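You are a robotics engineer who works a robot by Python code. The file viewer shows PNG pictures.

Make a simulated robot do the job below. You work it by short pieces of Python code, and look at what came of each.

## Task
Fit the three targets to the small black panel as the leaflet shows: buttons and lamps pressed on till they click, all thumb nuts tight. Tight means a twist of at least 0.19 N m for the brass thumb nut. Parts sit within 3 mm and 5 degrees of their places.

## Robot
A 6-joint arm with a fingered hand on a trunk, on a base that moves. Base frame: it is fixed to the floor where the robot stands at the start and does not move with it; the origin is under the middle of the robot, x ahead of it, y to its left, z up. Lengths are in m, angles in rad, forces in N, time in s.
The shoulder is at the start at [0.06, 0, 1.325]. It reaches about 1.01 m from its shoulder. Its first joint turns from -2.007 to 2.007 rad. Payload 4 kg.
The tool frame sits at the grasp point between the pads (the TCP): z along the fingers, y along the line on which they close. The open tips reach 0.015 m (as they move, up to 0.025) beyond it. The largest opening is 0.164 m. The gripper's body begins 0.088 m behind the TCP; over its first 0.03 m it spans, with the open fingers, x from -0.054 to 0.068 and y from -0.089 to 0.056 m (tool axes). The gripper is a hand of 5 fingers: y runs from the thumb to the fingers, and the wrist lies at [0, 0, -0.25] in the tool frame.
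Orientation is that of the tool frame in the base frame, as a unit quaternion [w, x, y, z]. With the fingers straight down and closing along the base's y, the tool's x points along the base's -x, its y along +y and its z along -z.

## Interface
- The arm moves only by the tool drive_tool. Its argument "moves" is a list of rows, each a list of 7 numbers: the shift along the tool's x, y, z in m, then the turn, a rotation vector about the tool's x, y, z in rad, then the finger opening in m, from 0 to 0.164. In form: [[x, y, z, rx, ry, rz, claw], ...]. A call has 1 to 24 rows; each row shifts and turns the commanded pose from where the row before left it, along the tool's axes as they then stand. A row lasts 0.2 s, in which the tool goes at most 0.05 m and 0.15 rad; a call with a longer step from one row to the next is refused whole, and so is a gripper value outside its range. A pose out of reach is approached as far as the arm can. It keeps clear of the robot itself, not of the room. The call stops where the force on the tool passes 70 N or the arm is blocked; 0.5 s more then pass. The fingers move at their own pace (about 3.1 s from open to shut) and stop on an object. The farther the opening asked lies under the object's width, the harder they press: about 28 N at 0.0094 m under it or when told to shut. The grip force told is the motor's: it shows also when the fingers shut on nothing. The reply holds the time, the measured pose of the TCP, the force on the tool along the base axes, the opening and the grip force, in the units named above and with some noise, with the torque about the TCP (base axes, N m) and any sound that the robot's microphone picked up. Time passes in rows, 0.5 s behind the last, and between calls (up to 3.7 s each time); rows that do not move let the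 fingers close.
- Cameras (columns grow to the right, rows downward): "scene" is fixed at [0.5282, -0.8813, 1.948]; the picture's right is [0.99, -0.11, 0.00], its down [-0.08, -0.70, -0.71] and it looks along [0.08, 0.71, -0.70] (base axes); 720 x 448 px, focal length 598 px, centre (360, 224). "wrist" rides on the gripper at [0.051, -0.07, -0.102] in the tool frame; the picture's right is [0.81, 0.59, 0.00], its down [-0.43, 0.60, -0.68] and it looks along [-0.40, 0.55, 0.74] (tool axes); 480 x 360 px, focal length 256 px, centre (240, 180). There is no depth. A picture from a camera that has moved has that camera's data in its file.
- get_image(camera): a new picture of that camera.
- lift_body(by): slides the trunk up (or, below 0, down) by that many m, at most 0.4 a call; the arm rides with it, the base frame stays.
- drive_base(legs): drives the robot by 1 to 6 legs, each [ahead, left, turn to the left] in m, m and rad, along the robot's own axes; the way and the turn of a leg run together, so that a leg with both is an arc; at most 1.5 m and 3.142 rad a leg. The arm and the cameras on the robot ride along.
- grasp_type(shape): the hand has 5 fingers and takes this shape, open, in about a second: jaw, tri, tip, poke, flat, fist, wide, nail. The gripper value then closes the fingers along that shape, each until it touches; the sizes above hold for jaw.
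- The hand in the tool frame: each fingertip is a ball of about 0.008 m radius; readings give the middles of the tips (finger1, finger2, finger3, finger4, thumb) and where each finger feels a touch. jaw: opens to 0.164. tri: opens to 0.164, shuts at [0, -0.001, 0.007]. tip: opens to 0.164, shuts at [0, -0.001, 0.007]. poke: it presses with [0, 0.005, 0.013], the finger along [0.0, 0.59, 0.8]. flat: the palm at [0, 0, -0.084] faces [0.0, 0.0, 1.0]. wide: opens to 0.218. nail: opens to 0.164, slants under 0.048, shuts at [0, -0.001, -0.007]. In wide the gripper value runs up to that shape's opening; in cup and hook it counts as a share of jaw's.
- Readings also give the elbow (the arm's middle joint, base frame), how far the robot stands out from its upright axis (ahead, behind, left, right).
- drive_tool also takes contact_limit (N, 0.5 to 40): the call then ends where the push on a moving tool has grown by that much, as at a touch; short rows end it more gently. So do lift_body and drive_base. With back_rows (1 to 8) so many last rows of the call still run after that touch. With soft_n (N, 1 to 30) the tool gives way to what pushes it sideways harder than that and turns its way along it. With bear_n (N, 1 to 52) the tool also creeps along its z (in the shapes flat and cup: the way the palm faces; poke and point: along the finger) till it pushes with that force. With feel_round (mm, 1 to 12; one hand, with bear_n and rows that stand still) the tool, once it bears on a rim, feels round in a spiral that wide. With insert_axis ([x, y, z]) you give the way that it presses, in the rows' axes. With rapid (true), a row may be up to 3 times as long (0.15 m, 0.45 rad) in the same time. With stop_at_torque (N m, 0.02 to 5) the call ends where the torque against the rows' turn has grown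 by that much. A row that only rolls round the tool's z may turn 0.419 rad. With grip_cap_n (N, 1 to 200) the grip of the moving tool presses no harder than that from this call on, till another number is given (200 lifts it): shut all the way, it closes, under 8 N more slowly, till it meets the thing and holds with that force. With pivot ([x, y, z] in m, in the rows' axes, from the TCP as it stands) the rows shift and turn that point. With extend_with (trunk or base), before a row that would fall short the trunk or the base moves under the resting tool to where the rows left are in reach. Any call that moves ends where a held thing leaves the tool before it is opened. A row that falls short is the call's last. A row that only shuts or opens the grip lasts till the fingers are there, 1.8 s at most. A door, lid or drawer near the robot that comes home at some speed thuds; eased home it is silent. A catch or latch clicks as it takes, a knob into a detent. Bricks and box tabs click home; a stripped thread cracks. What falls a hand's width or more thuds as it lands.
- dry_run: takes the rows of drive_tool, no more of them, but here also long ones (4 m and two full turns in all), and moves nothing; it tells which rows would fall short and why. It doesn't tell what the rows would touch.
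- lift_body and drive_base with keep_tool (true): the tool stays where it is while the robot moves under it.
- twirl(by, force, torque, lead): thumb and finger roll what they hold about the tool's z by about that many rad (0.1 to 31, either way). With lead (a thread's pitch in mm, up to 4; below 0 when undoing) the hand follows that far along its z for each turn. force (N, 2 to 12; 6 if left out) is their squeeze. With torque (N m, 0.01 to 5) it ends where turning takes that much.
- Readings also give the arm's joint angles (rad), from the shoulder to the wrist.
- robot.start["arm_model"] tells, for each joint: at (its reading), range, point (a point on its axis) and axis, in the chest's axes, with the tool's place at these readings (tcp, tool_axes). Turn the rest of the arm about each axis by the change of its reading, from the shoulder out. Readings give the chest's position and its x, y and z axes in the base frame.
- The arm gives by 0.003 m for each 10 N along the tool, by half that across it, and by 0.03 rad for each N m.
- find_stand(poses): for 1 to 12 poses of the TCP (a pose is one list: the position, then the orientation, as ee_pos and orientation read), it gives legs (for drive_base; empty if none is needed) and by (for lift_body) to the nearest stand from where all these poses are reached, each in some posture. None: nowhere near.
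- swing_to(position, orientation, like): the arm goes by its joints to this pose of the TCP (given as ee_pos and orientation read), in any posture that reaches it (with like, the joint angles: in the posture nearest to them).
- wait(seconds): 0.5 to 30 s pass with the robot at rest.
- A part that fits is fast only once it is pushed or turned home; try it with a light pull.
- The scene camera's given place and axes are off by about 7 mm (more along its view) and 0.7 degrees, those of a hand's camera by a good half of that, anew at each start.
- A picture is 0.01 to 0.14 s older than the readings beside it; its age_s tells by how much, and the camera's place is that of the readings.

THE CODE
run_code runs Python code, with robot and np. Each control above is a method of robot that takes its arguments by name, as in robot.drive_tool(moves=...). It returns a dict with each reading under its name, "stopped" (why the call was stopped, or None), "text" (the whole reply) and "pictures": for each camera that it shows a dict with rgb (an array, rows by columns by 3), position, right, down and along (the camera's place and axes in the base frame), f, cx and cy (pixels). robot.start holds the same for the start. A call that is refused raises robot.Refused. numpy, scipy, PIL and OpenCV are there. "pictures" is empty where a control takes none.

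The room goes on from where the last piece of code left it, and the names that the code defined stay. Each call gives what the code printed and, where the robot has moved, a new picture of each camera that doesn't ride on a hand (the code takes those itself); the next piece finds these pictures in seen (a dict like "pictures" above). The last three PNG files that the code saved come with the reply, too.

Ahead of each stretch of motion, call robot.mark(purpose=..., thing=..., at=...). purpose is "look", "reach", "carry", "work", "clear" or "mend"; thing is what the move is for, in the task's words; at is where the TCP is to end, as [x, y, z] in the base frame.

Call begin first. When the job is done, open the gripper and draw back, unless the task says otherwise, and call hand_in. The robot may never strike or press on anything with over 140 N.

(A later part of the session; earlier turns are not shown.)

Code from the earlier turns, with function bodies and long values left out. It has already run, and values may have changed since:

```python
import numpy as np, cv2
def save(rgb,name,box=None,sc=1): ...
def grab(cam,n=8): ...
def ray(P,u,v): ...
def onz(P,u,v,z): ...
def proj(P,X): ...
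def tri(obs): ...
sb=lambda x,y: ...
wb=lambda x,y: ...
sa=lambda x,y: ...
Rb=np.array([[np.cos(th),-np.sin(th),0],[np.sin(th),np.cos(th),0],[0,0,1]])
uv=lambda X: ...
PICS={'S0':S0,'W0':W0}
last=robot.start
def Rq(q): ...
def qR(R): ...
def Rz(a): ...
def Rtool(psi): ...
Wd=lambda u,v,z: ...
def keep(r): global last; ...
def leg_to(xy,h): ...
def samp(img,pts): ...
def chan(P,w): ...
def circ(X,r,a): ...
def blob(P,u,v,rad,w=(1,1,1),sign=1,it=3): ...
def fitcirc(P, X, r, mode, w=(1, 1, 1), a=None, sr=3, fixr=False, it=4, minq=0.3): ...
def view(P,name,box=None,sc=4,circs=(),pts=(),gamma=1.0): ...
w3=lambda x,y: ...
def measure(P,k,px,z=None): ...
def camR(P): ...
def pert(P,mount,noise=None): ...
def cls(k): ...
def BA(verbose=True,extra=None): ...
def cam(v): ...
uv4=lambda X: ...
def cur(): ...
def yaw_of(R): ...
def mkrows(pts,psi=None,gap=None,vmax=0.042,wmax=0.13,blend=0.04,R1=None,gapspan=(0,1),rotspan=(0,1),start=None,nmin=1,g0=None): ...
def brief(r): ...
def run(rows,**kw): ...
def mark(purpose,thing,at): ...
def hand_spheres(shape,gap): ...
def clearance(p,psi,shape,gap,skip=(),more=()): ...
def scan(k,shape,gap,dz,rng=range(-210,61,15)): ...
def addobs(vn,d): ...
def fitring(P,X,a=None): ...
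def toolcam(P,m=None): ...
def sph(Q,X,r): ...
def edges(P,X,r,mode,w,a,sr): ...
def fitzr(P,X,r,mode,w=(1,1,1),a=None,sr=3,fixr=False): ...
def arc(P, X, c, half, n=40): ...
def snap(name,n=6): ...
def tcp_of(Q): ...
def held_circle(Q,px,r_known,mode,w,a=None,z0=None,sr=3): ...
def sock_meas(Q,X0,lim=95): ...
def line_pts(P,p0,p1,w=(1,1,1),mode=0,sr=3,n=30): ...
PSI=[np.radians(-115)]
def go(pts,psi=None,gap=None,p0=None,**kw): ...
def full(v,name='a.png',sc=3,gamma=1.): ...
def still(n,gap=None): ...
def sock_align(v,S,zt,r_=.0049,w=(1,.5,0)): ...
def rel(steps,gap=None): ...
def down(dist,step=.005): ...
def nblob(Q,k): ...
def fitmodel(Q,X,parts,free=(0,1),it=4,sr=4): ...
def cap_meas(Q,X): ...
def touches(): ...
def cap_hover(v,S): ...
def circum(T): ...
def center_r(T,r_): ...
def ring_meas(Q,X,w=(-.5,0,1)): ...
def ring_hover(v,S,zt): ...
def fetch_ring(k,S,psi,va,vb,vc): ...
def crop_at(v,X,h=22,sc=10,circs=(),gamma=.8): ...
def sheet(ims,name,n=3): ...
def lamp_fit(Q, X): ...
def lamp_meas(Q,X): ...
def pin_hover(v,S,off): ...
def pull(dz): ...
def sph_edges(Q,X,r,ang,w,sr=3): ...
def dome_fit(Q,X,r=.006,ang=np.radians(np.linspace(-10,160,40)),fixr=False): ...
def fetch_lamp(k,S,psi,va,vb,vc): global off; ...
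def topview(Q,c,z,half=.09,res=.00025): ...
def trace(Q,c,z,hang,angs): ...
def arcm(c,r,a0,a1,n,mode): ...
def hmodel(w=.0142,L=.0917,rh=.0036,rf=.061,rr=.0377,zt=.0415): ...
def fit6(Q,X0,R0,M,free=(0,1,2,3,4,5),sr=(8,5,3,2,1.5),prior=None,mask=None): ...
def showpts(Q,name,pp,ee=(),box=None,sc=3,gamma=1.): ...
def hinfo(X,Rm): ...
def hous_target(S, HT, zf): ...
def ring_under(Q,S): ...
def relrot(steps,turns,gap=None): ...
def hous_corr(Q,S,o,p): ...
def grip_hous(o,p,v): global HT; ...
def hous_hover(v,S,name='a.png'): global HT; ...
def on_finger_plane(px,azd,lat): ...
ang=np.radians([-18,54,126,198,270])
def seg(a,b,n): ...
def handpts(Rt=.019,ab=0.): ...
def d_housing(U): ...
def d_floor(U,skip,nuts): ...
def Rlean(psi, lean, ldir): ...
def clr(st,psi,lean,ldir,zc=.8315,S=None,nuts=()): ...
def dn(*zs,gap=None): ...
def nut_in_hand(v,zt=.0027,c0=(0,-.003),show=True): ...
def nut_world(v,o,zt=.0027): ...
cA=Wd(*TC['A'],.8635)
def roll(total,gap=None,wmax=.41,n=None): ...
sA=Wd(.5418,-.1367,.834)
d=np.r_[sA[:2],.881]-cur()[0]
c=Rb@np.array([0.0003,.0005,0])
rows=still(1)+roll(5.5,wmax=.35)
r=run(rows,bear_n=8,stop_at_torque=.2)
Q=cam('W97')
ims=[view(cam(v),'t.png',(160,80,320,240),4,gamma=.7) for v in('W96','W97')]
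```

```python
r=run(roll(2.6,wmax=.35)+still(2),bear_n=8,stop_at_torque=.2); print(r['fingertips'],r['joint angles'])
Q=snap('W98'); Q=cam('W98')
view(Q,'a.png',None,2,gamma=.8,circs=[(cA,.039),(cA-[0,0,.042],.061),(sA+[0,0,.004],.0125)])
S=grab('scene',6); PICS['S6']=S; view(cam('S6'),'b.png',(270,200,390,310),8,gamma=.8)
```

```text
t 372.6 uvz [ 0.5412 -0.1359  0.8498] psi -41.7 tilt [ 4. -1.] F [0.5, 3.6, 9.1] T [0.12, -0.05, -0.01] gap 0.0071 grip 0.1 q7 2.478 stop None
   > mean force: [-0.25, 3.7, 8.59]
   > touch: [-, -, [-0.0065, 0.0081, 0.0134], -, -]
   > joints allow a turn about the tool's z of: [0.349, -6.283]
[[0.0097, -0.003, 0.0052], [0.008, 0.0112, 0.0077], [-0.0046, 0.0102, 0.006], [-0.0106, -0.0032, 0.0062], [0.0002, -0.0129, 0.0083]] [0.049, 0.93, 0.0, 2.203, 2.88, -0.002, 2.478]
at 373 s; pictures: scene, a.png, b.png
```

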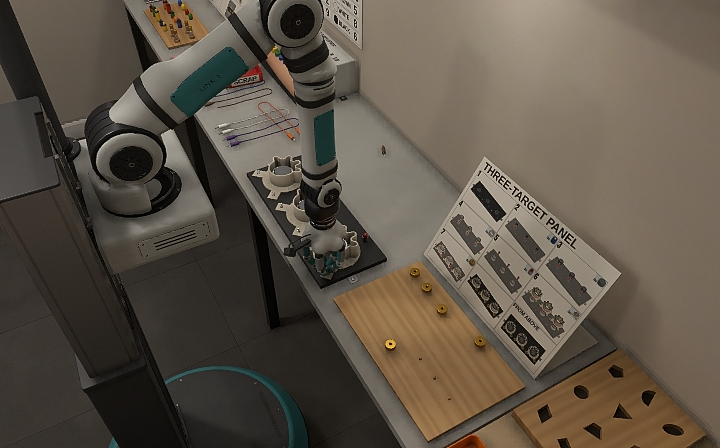

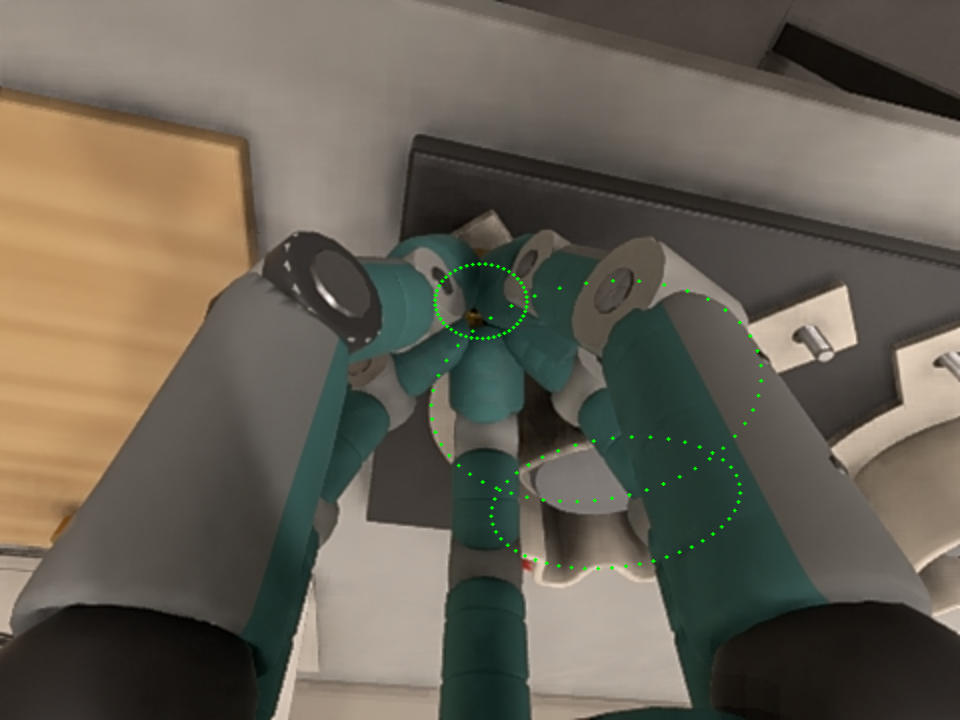

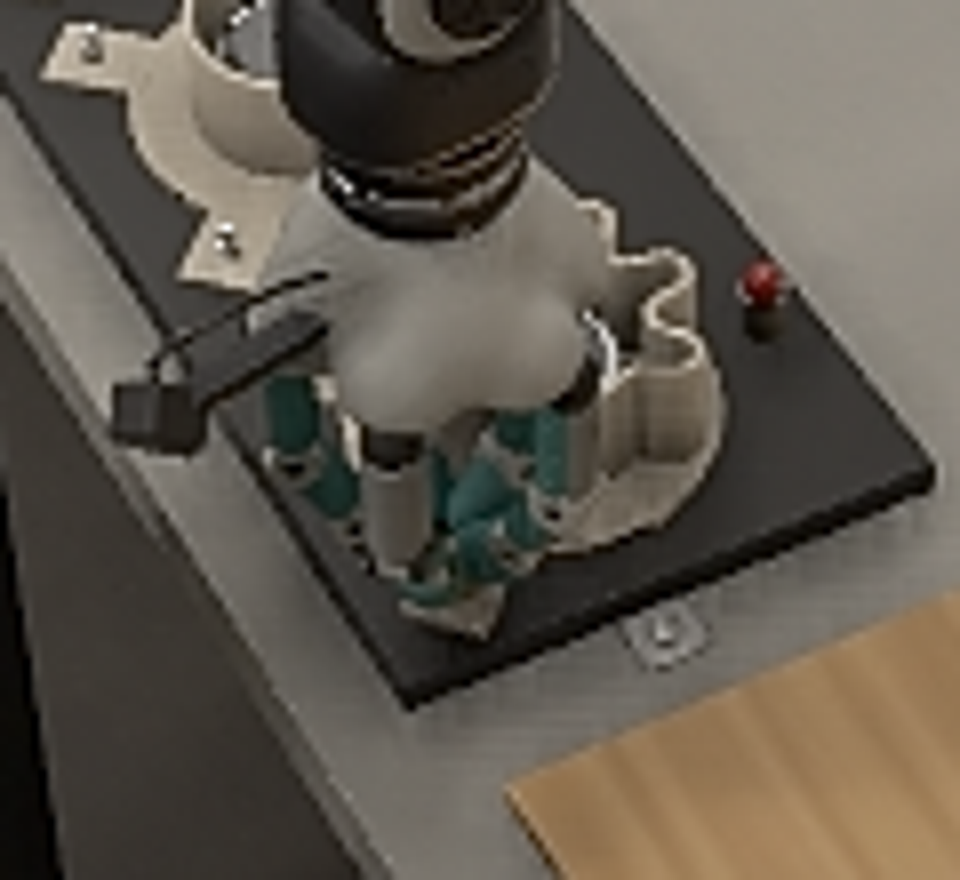

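```python
rows=dn(-.003,-.003)+roll(-8.0)
r=run(rows); print(r['fingertips'],r['joint angles'])
Q=snap('W99')
p=cur()[0]; c=np.r_[sA[:2]-p[:2],0]+Rb@np.array([-.0005,-.0005,0]); print(c@Rb)
r=run(rel([c*.7+[0,0,-.002]]+[[0,0,-.0015]]*7),contact_limit=6); print(r['fingertips'],r['joint angles'])
Q=snap('W100')
ims=[view(cam(v),'t.png',(160,80,320,240),3,gamma=.7) for v in('W96','W99','W100')]; sheet(ims,'a.png',3)
```

```text
t 376.7 uvz [ 0.5401 -0.1344  0.8543] psi -85.7 tilt [3. 1.] F [-0.4, -0.8, -0.6] T [0.0, -0.02, 0.03] gap 0.0069 grip 0.1 q7 -0.178 stop None
   > out of reach, approached as far as the arm can: row 17 (row 17: joint 4, 6 at its end (1 is at the shoulder); short by 0.001 m and 0.279 rad)
   > joints allow a turn about the tool's z of: [5.934, -1.92]
[[0.0097, -0.003, 0.0052], [0.008, 0.0112, 0.0077], [-0.0071, 0.0107, 0.0073], [-0.0112, -0.0042, 0.0062], [0.0002, -0.0129, 0.0083]] [0.047, 0.918, 0.0, 2.208, 0.026, 0.01, -0.178]
[ 0.00118643 -0.00279799  0.        ]
t 378.0 uvz [ 0.5392 -0.1332  0.8504] psi -85.7 tilt [3. 1.] F [0.7, -0.4, 0.0] T [0.02, -0.03, -0.01] gap 0.0067 grip 0.0 q7 -0.164 stop stopped in row 4: the force on the tool changed by as much as was asked; the commanded pose now lies on the row's line, as far along as the tool got
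   > touch: [-, [0.0052, 0.009, 0.0112], -, -, -]
   > joints allow a turn about the tool's z of: [5.934, -5.585]
   > stopped in row 4: the force on the tool changed by as much as was asked; the commanded pose now lies on the row's line, as far along as the tool got
[[0.0108, -0.0024, 0.0061], [0.0076, 0.0109, 0.0084], [-0.0071, 0.0107, 0.0073], [-0.0112, -0.0042, 0.0062], [0.0002, -0.0129, 0.0083]] [0.044, 0.927, 0.0, 2.206, 0.017, 0.003, -0.164]
at 378 s; pictures: scene, t.png, a.png
```

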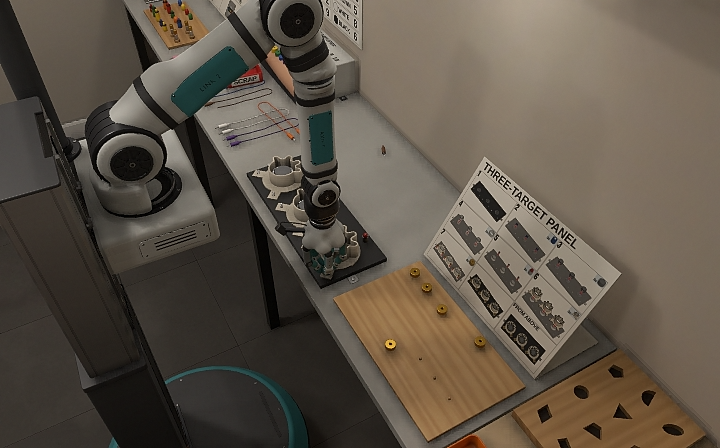

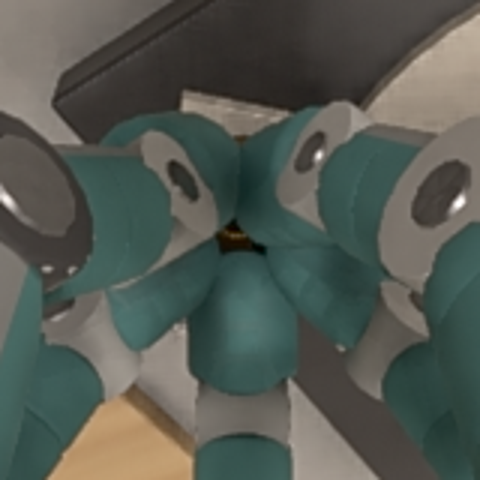

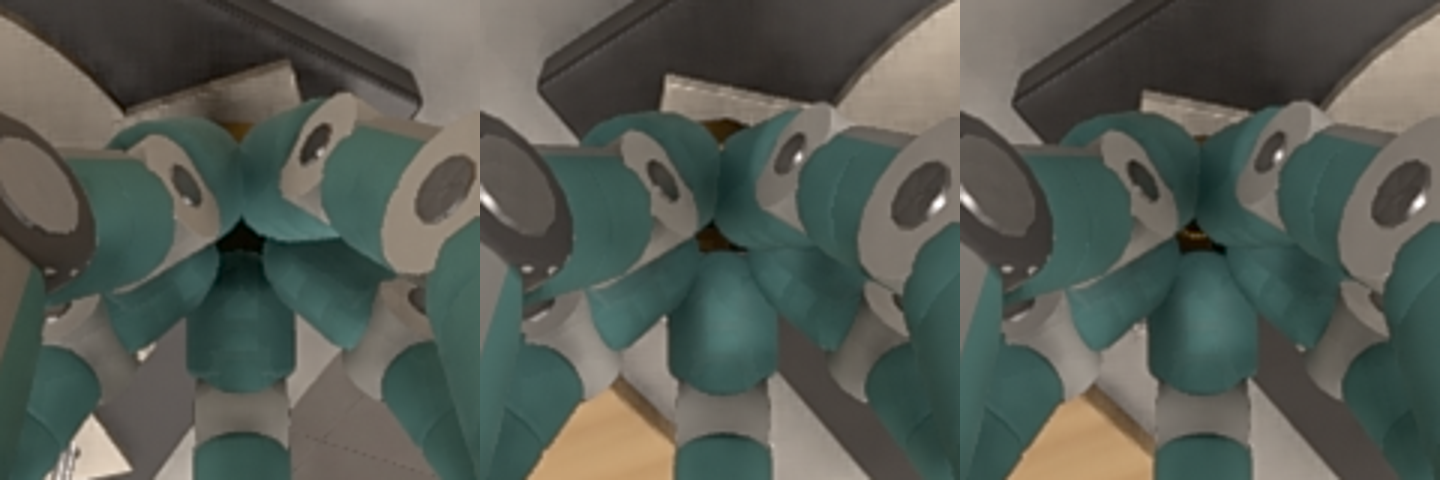

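```python
def sync(): PSI[0]=yaw_of(cur()[1])
sync()
tgt=np.r_[sA[:2],.868]; mark('mend','thumb nut',tgt)
d=tgt-cur()[0]
rows=rel([[0,0,.004]])+rel([(d-[0,0,.004])*x for x in[.3,.35,.25,.1]],gap=.03)
r=run(rows)
Q=snap('W101'); Q=cam('W101')
def nutz(v,s,z0=.837):
    Q=cam(v); X=np.r_[s[:2],z0]
    o=fitcirc(Q,X,.012,1,w=(1,.5,-1.5),sr=3); return o
o=nutz('W101',sA); print(uv4(o['X']),o['r'],o['rms'],o['n'])
ims=[crop_at(v,sA,h=30,sc=12,circs=[(sA+[0,0,.004],.012),(sA+[0,0,.004],.0035),(sA,.002,(255,0,0))]) for v in('W93','W101')]; sheet(ims,'a.png',2)
view(Q,'b.png',None,2,gamma=.8,circs=[(cA,.039),(cA-[0,0,.042],.061)])
```

```text
t 379.4 uvz [ 0.5427 -0.1379  0.8686] psi -85.7 tilt [3. 1.] F [-0.6, -0.3, -1.1] T [0.04, -0.05, -0.02] gap 0.0295 grip 0.0 q7 -0.148 stop None
   > joints allow a turn about the tool's z of: [3.491, -3.142]
[ 0.5422 -0.1374  0.837 ] 0.012279073252791291 0.19650156145054276 38
at 379 s; pictures: scene, t.png, a.png, b.png
```

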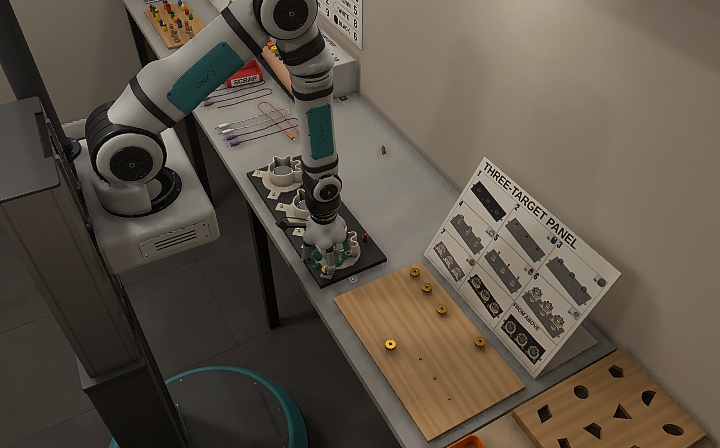

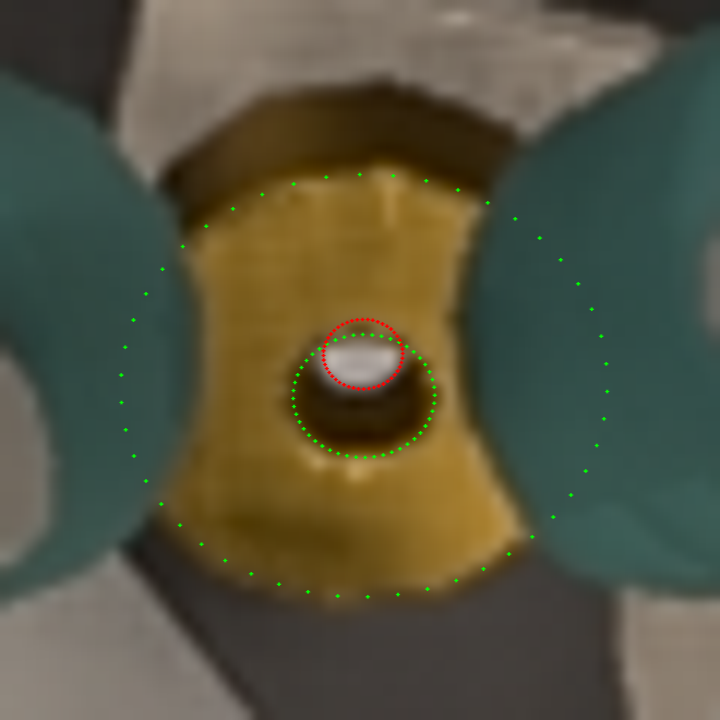

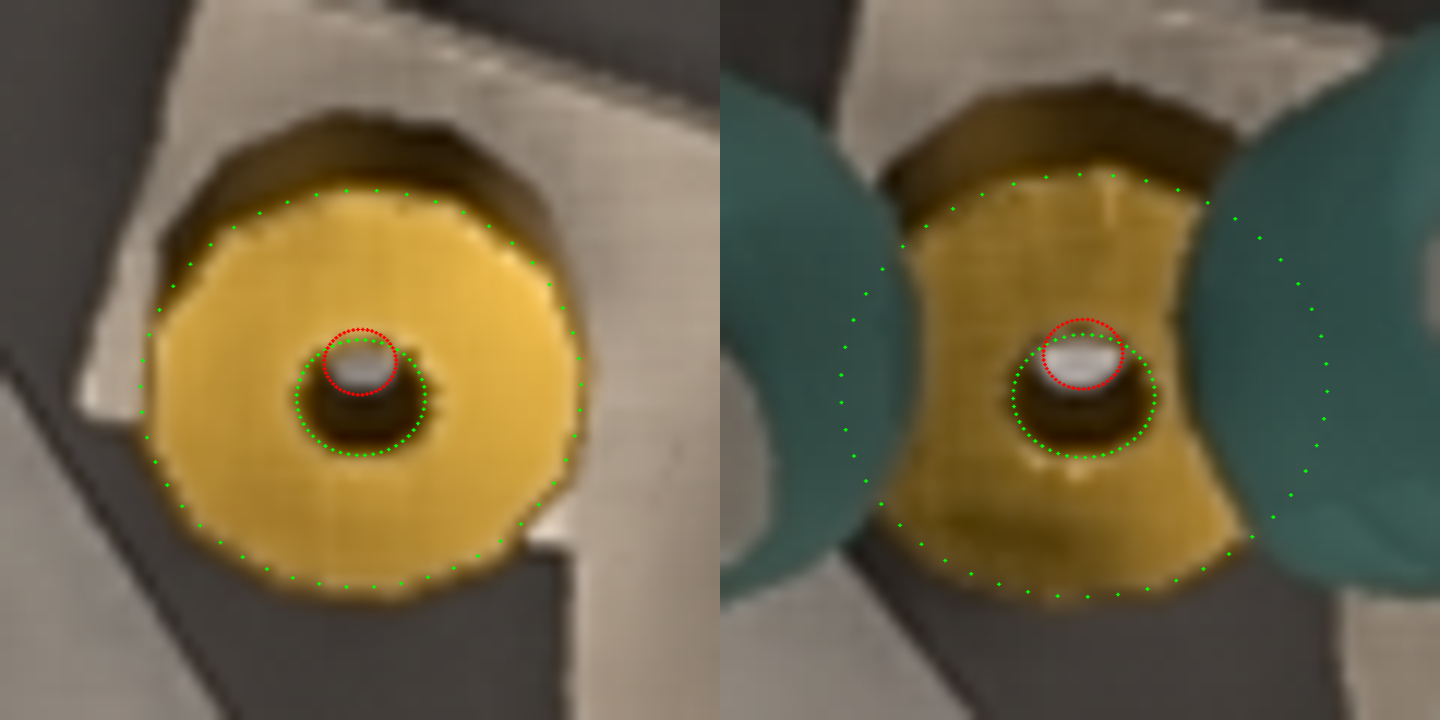

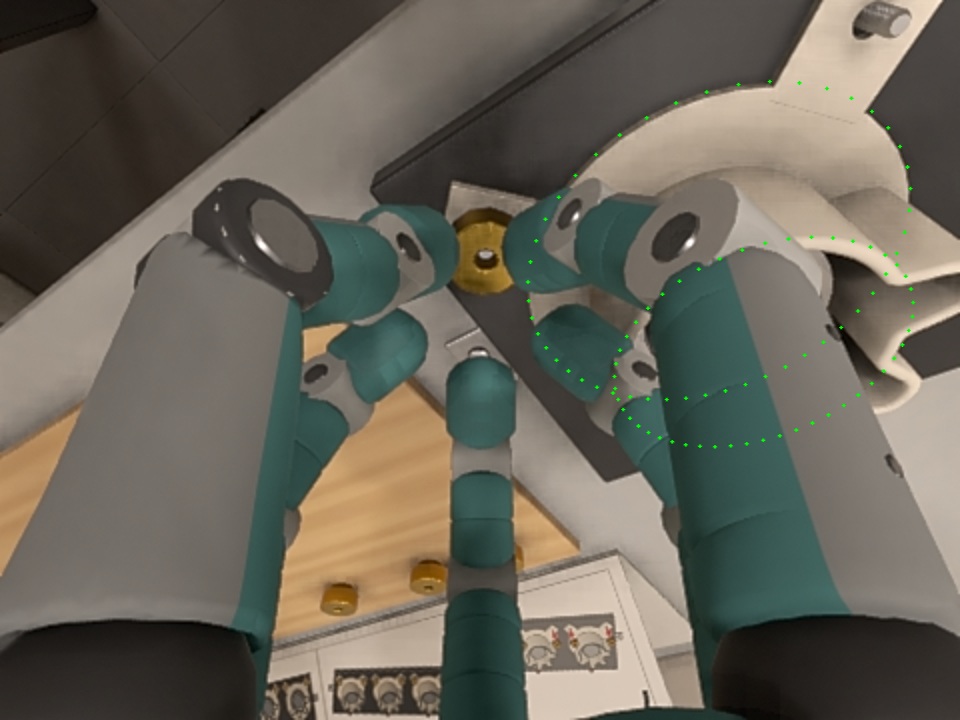

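```python
mark('reach','thumb nut',np.r_[sA[:2],.850])
r=keep(robot.lift_body(by=-.11,keep_tool=True)); brief(r); print(r['joint angles']); sync()
q7=r['joint angles'][6]
rows=roll(-2.8-q7,gap=.007)
r=run(rows); print(r['joint angles'],r['fingertips'])
Q=snap('W102'); Q=cam('W102'); view(Q,'b.png',None,2,gamma=.8,circs=[(cA,.039),(cA-[0,0,.042],.061),(sA+[0,0,.003],.012)])
```

```text
t 381.6 uvz [ 0.5427 -0.1378  0.8689] psi -85.7 tilt [3. 1.] F [-0.1, 0.1, -0.1] T [-0.02, -0.01, 0.03] gap 0.0296 grip 0.0 q7 -0.155 stop None
[0.054, 0.532, 0.0, 2.36, -0.002, 0.248, -0.155]
t 383.7 uvz [ 0.5416 -0.1388  0.8682] psi 65.8 tilt [1. 1.] F [0.3, 0.8, 0.2] T [0.01, 0.0, -0.01] gap 0.006 grip 0.1 q7 -2.803 stop None
   > joints allow a turn about the tool's z of: [5.76, -0.175]
[0.056, 0.531, 0.0, 2.361, -0.002, 0.246, -2.803] [[0.0123, -0.0038, 0.0072], [0.0066, 0.0096, 0.0067], [-0.0084, 0.0102, 0.0071], [-0.0124, -0.0042, 0.0068], [0.0, -0.0121, 0.0072]]
at 384 s; pictures: scene, b.png
```

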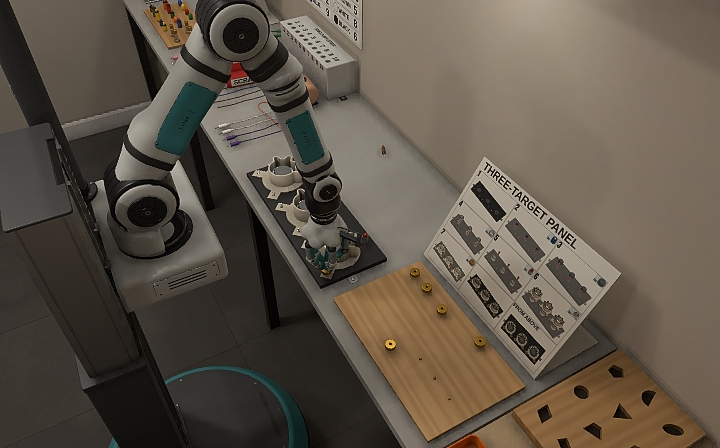

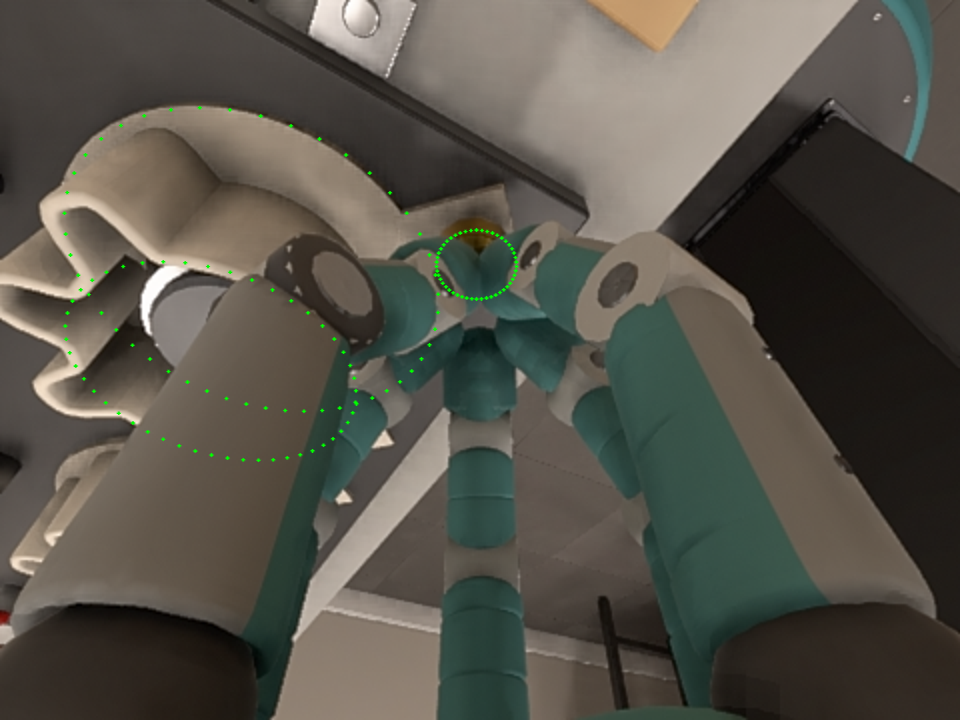

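```python
c=Rb@np.array([0.0001,.0014,0])
r=run(rel([c*.6+[0,0,-.004],c*.4+[0,0,-.006],[0,0,-.005],[0,0,-.003],[0,0,-.002]]))
mark('work','thumb nut',np.r_[sA[:2],.848])
r=run(roll(5.6,wmax=.40),bear_n=8,stop_at_torque=.15); print(r['fingertips'],r['joint angles']); sync()
Q=snap('W103')
ims=[view(cam(v),'t.png',(160,80,320,240),4,gamma=.7) for v in('W97','W103')]; sheet(ims,'a.png',2)
```

```text
t 385.1 uvz [ 0.5419 -0.137   0.851 ] psi 65.8 tilt [ 3. -0.] F [-1.3, 0.3, 8.1] T [0.04, 0.01, 0.01] gap 0.0067 grip 0.0 q7 -2.801 stop None
   > touch: [-, [0.0057, 0.0087, 0.0141], -, [-0.0105, -0.0033, 0.0154], -]
   > joints allow a turn about the tool's z of: [5.76, -0.175]
t 389.9 uvz [ 0.5417 -0.1379  0.8499] psi 105.1 tilt [-1.  7.] F [-2.1, -0.1, 7.8] T [0.06, 0.08, 0.03] gap 0.008 grip 0.1 q7 2.758 stop None
   > touch: [-, -, -, [-0.0091, -0.0039, 0.0139], -]
   > joints allow a turn about the tool's z of: [0.175, -5.76]
[[0.0125, -0.0045, 0.0066], [0.0079, 0.0096, 0.0074], [-0.0055, 0.0098, 0.0076], [-0.0105, -0.0024, 0.007], [0.0, -0.0121, 0.0072]] [0.058, 0.595, 0.0, 2.34, 0.037, 0.208, 2.758]
at 390 s; pictures: scene, t.png, a.png
```

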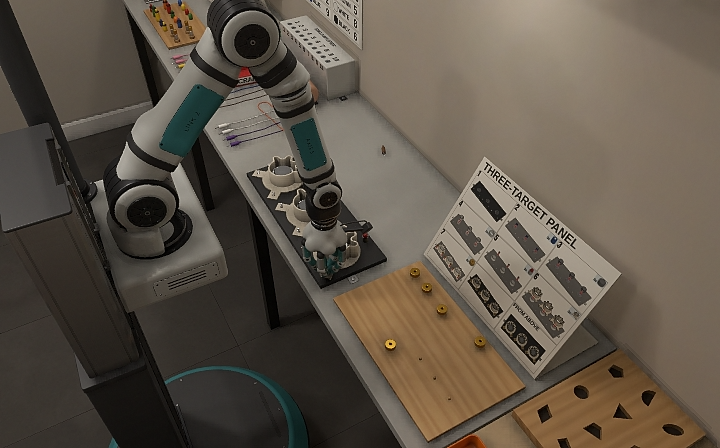

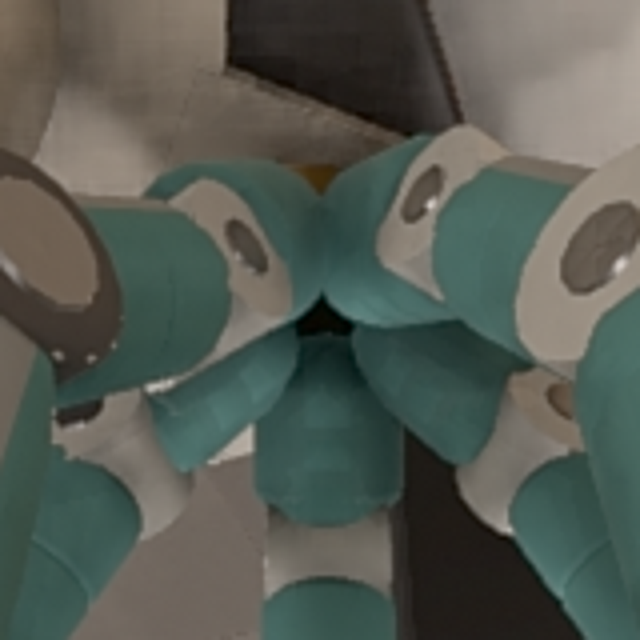

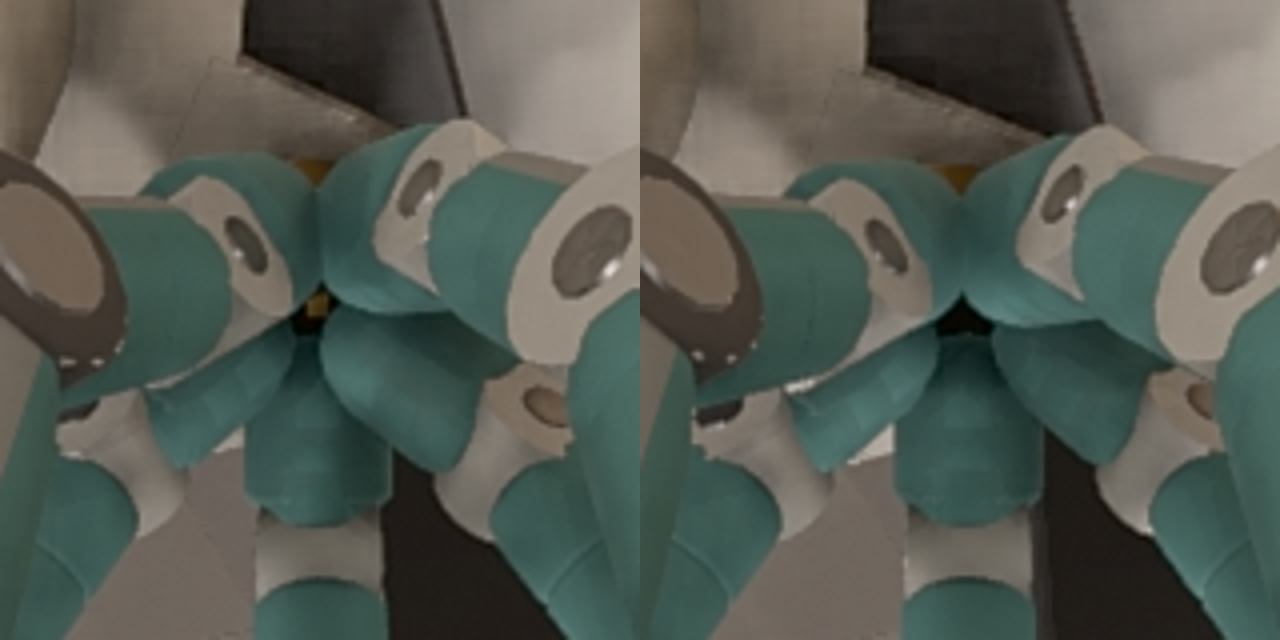

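```python
def rim_z(v,s,corner_px=None,ref=None,rr=.0122):
    Q=cam(v); im=chan(Q,(1,.2,-1.2))
    col=proj(Q,np.r_[s[:2],.83])[0]
    ys=np.arange(108,130,.1); best=None
    prof=np.mean([samp(im,np.stack([0*ys+x,ys],1)) for x in(238.5,239.5,240.5)],0)
    g=np.gradient(prof); y=ys[g.argmax()]
    return y,prof
for v,cp in[('W97',(220.75,93.75)),('W103',(216.75,97.0))]:
    Q=cam(v); Xc=onz(Q,*cp,.8213); y,_=rim_z(v,sA)
    Xe=onz(Q,239.5,y,.828); a=np.array(Q['along']); a[2]=0; a/=np.linalg.norm(a)
    print(v,uv4(Xc),'edge y',y,uv4(Xe),'edge-corner along view',(Xe-Xc)@a, 'edge-stud',(Xe-sA)@a,'corner-stud',(Xc-sA)@a, np.degrees(np.arctan2((a@Rb)[1],(a@Rb)[0])))
ims=[view(cam(v),'t.png',(205,85,265,135),12,gamma=.6) for v in('W97','W103')]; sheet(ims,'a.png',2)
```

```text
W97 [ 0.5673 -0.1346  0.8213] edge y 120.09999999999931 [ 0.5529 -0.1402  0.828 ] edge-corner along view 0.011843833660449082 edge-stud -0.011667651877572065 corner-stud -0.023511485538021147 161.56070883549336
W103 [ 0.5675 -0.1336  0.8213] edge y 121.39999999999924 [ 0.5532 -0.141   0.828 ] edge-corner along view 0.010550881115821403 edge-stud -0.0122086338368069 corner-stud -0.0227595149526283 158.476985520679
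at 390 s; pictures: t.png, a.png
```

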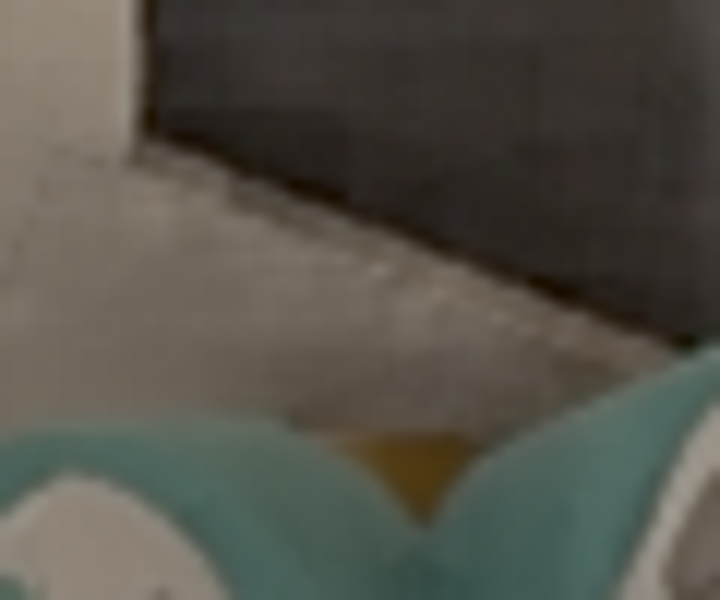

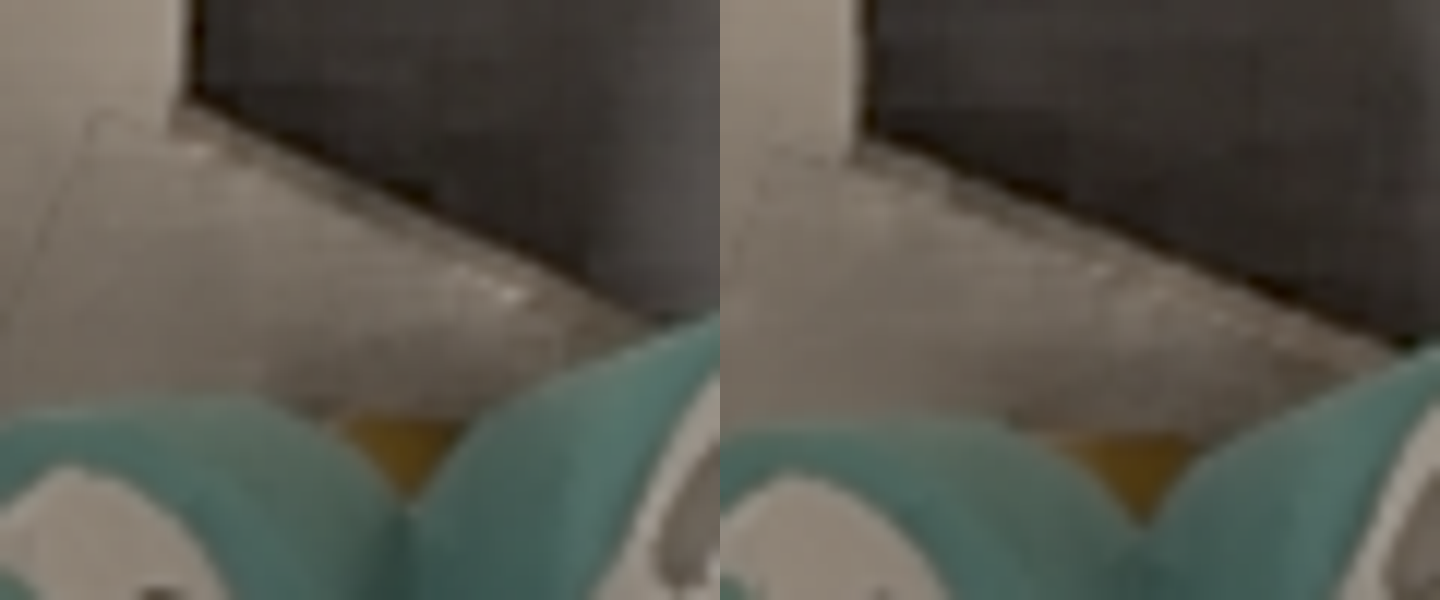

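```python
def back(s,lift=.006,sink=.005,corr=.6):
    q7=last['joint angles'][6]; p=cur()[0]
    rows=dn(-lift*.55,-lift*.45)+roll(-2.82-q7)
    c=np.r_[s[:2]-p[:2],0]*corr
    rows+=rel([c+[0,0,-sink*.55],[0,0,-sink*.45]])
    r=run(rows); sync(); return r
def stroke(bear=8,tq=.12,wmax=.40):
    q7=last['joint angles'][6]
    r=run(roll(2.82-q7,wmax=wmax),bear_n=bear,stop_at_torque=tq); sync()
    T=np.array(r['fingertips']); print('   tips off',((-T[:,0]*np.sin(ang)+T[:,1]*np.cos(ang))*1e3).round(1),'R',((T[:,0]*np.cos(ang)+T[:,1]*np.sin(ang))*1e3).round(1),'z',(T[:,2]*1e3).round(1))
    return r
for i in range(2):
    back(sA); r=stroke()
    if r['stopped'] or abs(r['torque'][2])>.07: break
Q=snap('W104')
ims=[view(cam(v),'t.png',(160,80,320,240),4,gamma=.7) for v in('W103','W104')]; sheet(ims,'a.png',2)
```

```text
t 394.4 uvz [ 0.5423 -0.1363  0.8514] psi 64.3 tilt [0. 0.] F [0.7, 0.2, 3.3] T [0.01, 0.01, -0.01] gap 0.0073 grip 0.0 q7 -2.777 stop None
   > joints allow a turn about the tool's z of: [5.76, -0.175]
t 399.2 uvz [ 0.5412 -0.1374  0.8493] psi 103.8 tilt [ 0. -0.] F [-1.7, -1.5, 9.2] T [-0.03, 0.05, 0.0] gap 0.0073 grip 0.1 q7 2.813 stop None
   > touch: [[0.0091, -0.0037, 0.0119], -, [-0.0069, 0.0081, 0.0139], [-0.009, -0.0029, 0.0126], -]
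   > joints allow a turn about the tool's z of: [0.175, -5.76]
   tips off [-0.3 -0.8 -1.5 -0.5  0. ] R [12.2 13.2 11.9 12.  12.1] z [6.9 6.9 7.7 7.4 7.2]
t 403.5 uvz [ 0.5422 -0.1362  0.8506] psi 66.6 tilt [0. 0.] F [-0.2, 0.6, 6.6] T [0.02, 0.07, 0.01] gap 0.0071 grip 0.0 q7 -2.81 stop None
   > touch: [-, [0.0053, 0.0086, 0.0131], [-0.0058, 0.0073, 0.0141], -, -]
   > joints allow a turn about the tool's z of: [5.76, -0.175]
t 408.4 uvz [ 0.5431 -0.1371  0.8477] psi 104.2 tilt [ 1. -3.] F [-1.8, -1.4, 8.3] T [-0.11, -0.01, 0.07] gap 0.0075 grip 0.1 q7 2.822 stop None
   > touch: [[0.0087, -0.0032, 0.0131], -, [-0.0083, 0.011, 0.0158], -, -]
   > joints allow a turn about the tool's z of: [0.175, -5.76]
   tips off [-1.7 -0.  -0.8 -1.1  0.3] R [10.5 12.9 14.7 11.2 13.4] z [6.  6.8 7.2 6.2 7.1]
at 408 s; pictures: scene, t.png, a.png
```

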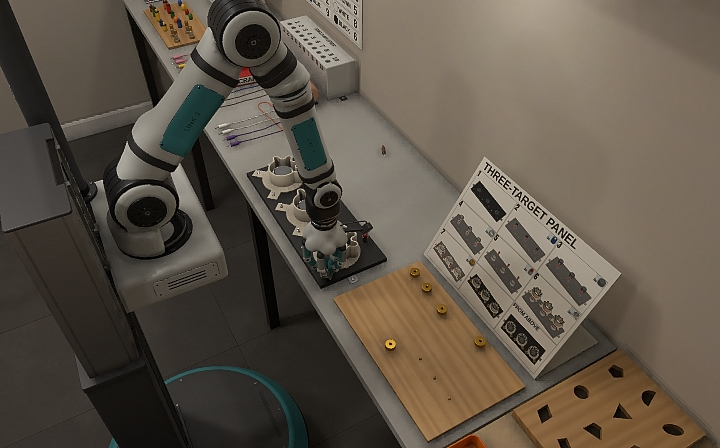

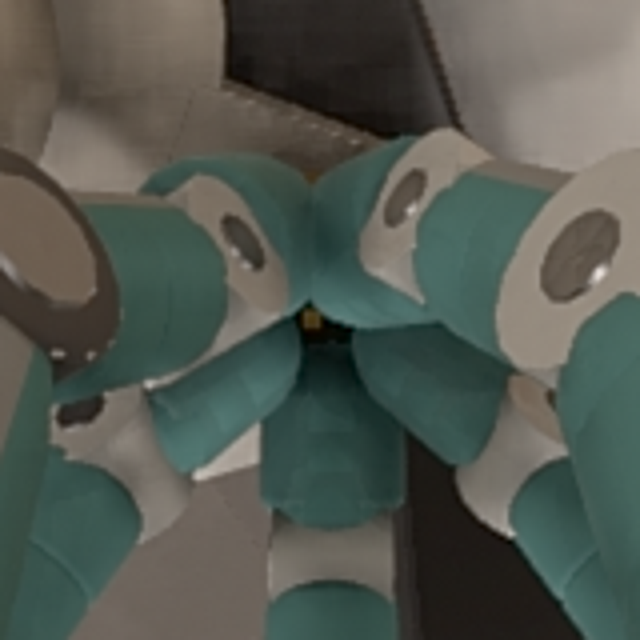

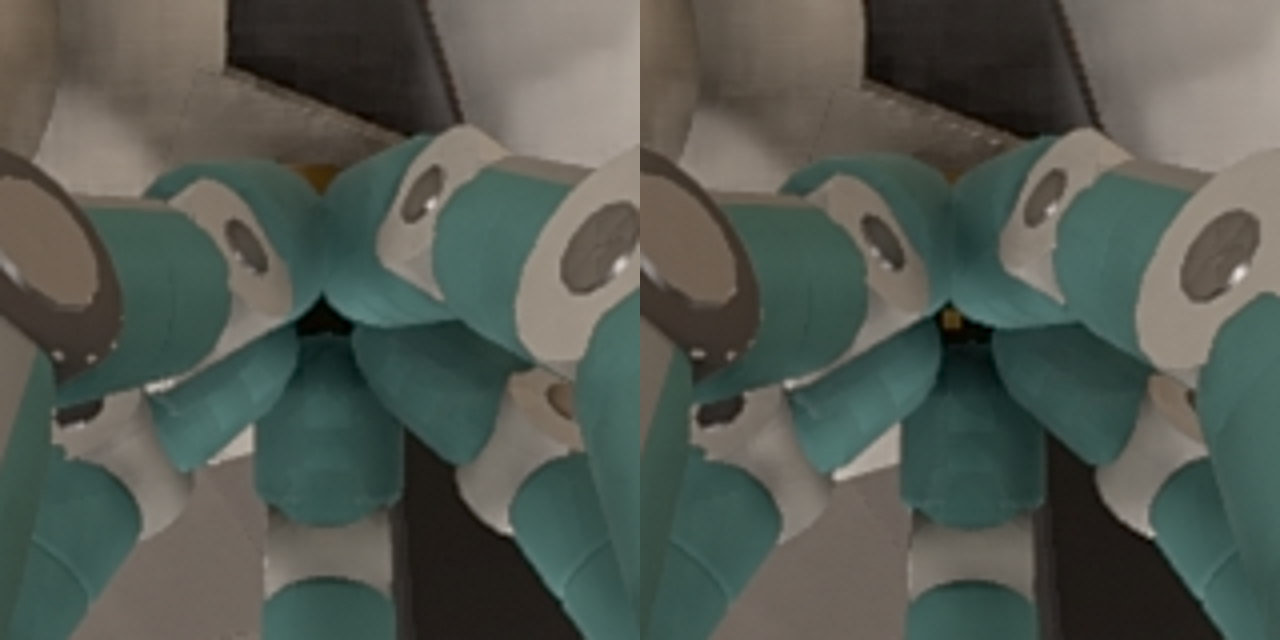

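```python
def tips(r):
    T=np.array(r['fingertips']); print('   tips off',((-T[:,0]*np.sin(ang)+T[:,1]*np.cos(ang))*1e3).round(1),'R',((T[:,0]*np.cos(ang)+T[:,1]*np.sin(ang))*1e3).round(1),'z',(T[:,2]*1e3).round(1))
p=cur()[0]; c=np.r_[sA[:2]-p[:2],0]+Rb@np.array([-.0004,-.0004,0])
rows=dn(-.0033,-.0027)+roll(-np.radians(197-104.2))+rel([c*.8+[0,0,-.003],[0,0,-.003],[0,0,-.003]])
r=run(rows); sync(); tips(r)
r=run(still(3)+roll(.35,wmax=.1),bear_n=24,stop_at_torque=.3); sync(); tips(r)
```

```text
t 410.9 uvz [ 0.5427 -0.1357  0.8485] psi -163.4 tilt [ 4. -1.] F [-0.9, -1.7, 19.8] T [-0.02, 0.05, 0.01] gap 0.0075 grip 0.2 q7 1.211 stop None
   > touch: [[0.0104, -0.0029, 0.0144], -, [-0.0072, 0.0088, 0.0138], [-0.0097, -0.0044, 0.0148], -]
   > joints allow a turn about the tool's z of: [1.745, -4.189]
   tips off [ 1.   0.9  0.1 -0.1  0.4] R [12.5 14.3 12.1 12.6 11.4] z [6.5 7.5 7.2 7.4 6.6]
t 413.0 uvz [ 0.5417 -0.1376  0.8483] psi 177.2 tilt [1. 4.] F [-1.5, -2.4, 22.6] T [-0.09, 0.07, 0.09] gap 0.0071 grip 0.0 q7 1.525 stop None
   > touch: [[0.008, -0.0026, 0.0117], -, [-0.0057, 0.0068, 0.0127], [-0.0079, -0.0015, 0.0138], -]
   > joints allow a turn about the tool's z of: [1.396, -4.538]
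   tips off [-1.7 -1.1 -1.2 -1.4 -0.1] R [11.  13.4 10.8 10.2 12.2] z [6.3 7.8 6.3 6.8 7.4]
at 413 s; pictures: scene
```

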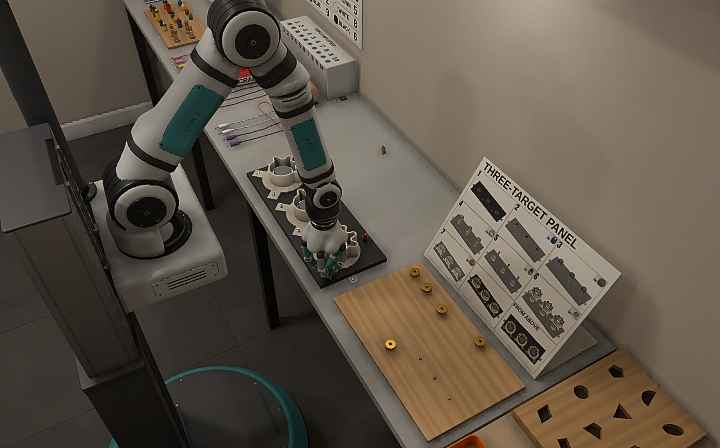

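```python
r=run(roll(.45,wmax=.12),bear_n=26,stop_at_torque=.25); sync(); tips(r)
def mtorque(n=6):
    T=[]
    for i in range(n):
        r=keep(robot.wait(seconds=.5)); T.append(r['torque'])
    T=np.array(T); print('   torque',T.mean(0).round(3),T[:,2],'F',r['mean force']); return T.mean(0)
mtorque(3)
```

```text
t 414.5 uvz [ 0.5411 -0.137   0.8478] psi 151.3 tilt [ 4. -2.] F [0.8, -6.3, 26.8] T [-0.08, 0.11, 0.15] gap 0.0075 grip 0.0 q7 2.005 stop None
   > touch: [[0.0084, -0.0032, 0.0127], -, [-0.0057, 0.0056, 0.0135], [-0.0089, -0.0024, 0.0133], -]
   > joints allow a turn about the tool's z of: [1.047, -5.061]
   tips off [-0.9 -1.2 -1.1 -0.2 -0.1] R [10.8 12.7 10.8 10.4 12.2] z [5.7 7.3 6.4 5.7 7.4]
   torque [-0.087  0.11   0.14 ] [0.16 0.16 0.1 ] F [1.79, -6.23, 27.11]
at 416 s; pictures: scene
```

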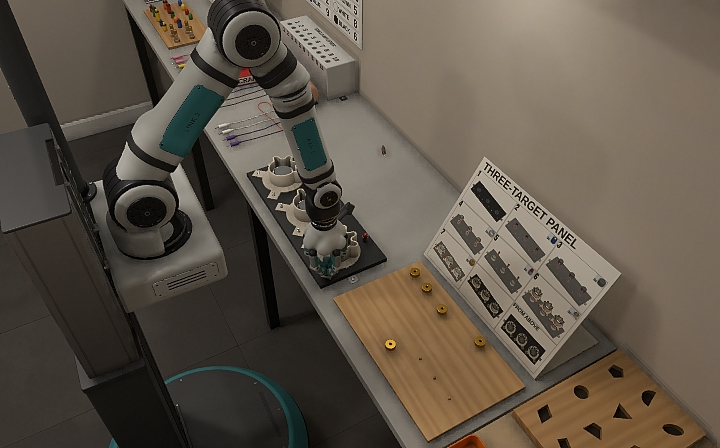

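```python
r=run(roll(.86,wmax=.15),bear_n=28,stop_at_torque=.2); sync(); tips(r)
mtorque(3)
Q=snap('W105'); view(cam('W105'),'a.png',None,2,gamma=.7)
```

```text
t 418.0 uvz [ 0.5412 -0.137   0.8489] psi 101.8 tilt [ 9. -0.] F [-2.0, -2.0, 28.4] T [0.03, 0.06, 0.13] gap 0.0083 grip 0.0 q7 2.864 stop None
   > touch: [[0.009, -0.0017, 0.0137], [0.0071, 0.0075, 0.0097], [-0.0061, 0.0074, 0.0125], [-0.0082, -0.002, 0.0143], -]
   > joints allow a turn about the tool's z of: [0.175, -5.934]
   tips off [-0.9 -1.3 -0.3 -1.1 -0.1] R [10.8 13.5 10.9 11.4 12.2] z [5.7 6.3 6.1 5.9 7.4]
   torque [0.037 0.03  0.12 ] [0.13 0.1  0.13] F [-0.6, 0.64, 28.33]
at 419 s; pictures: scene, a.png
```

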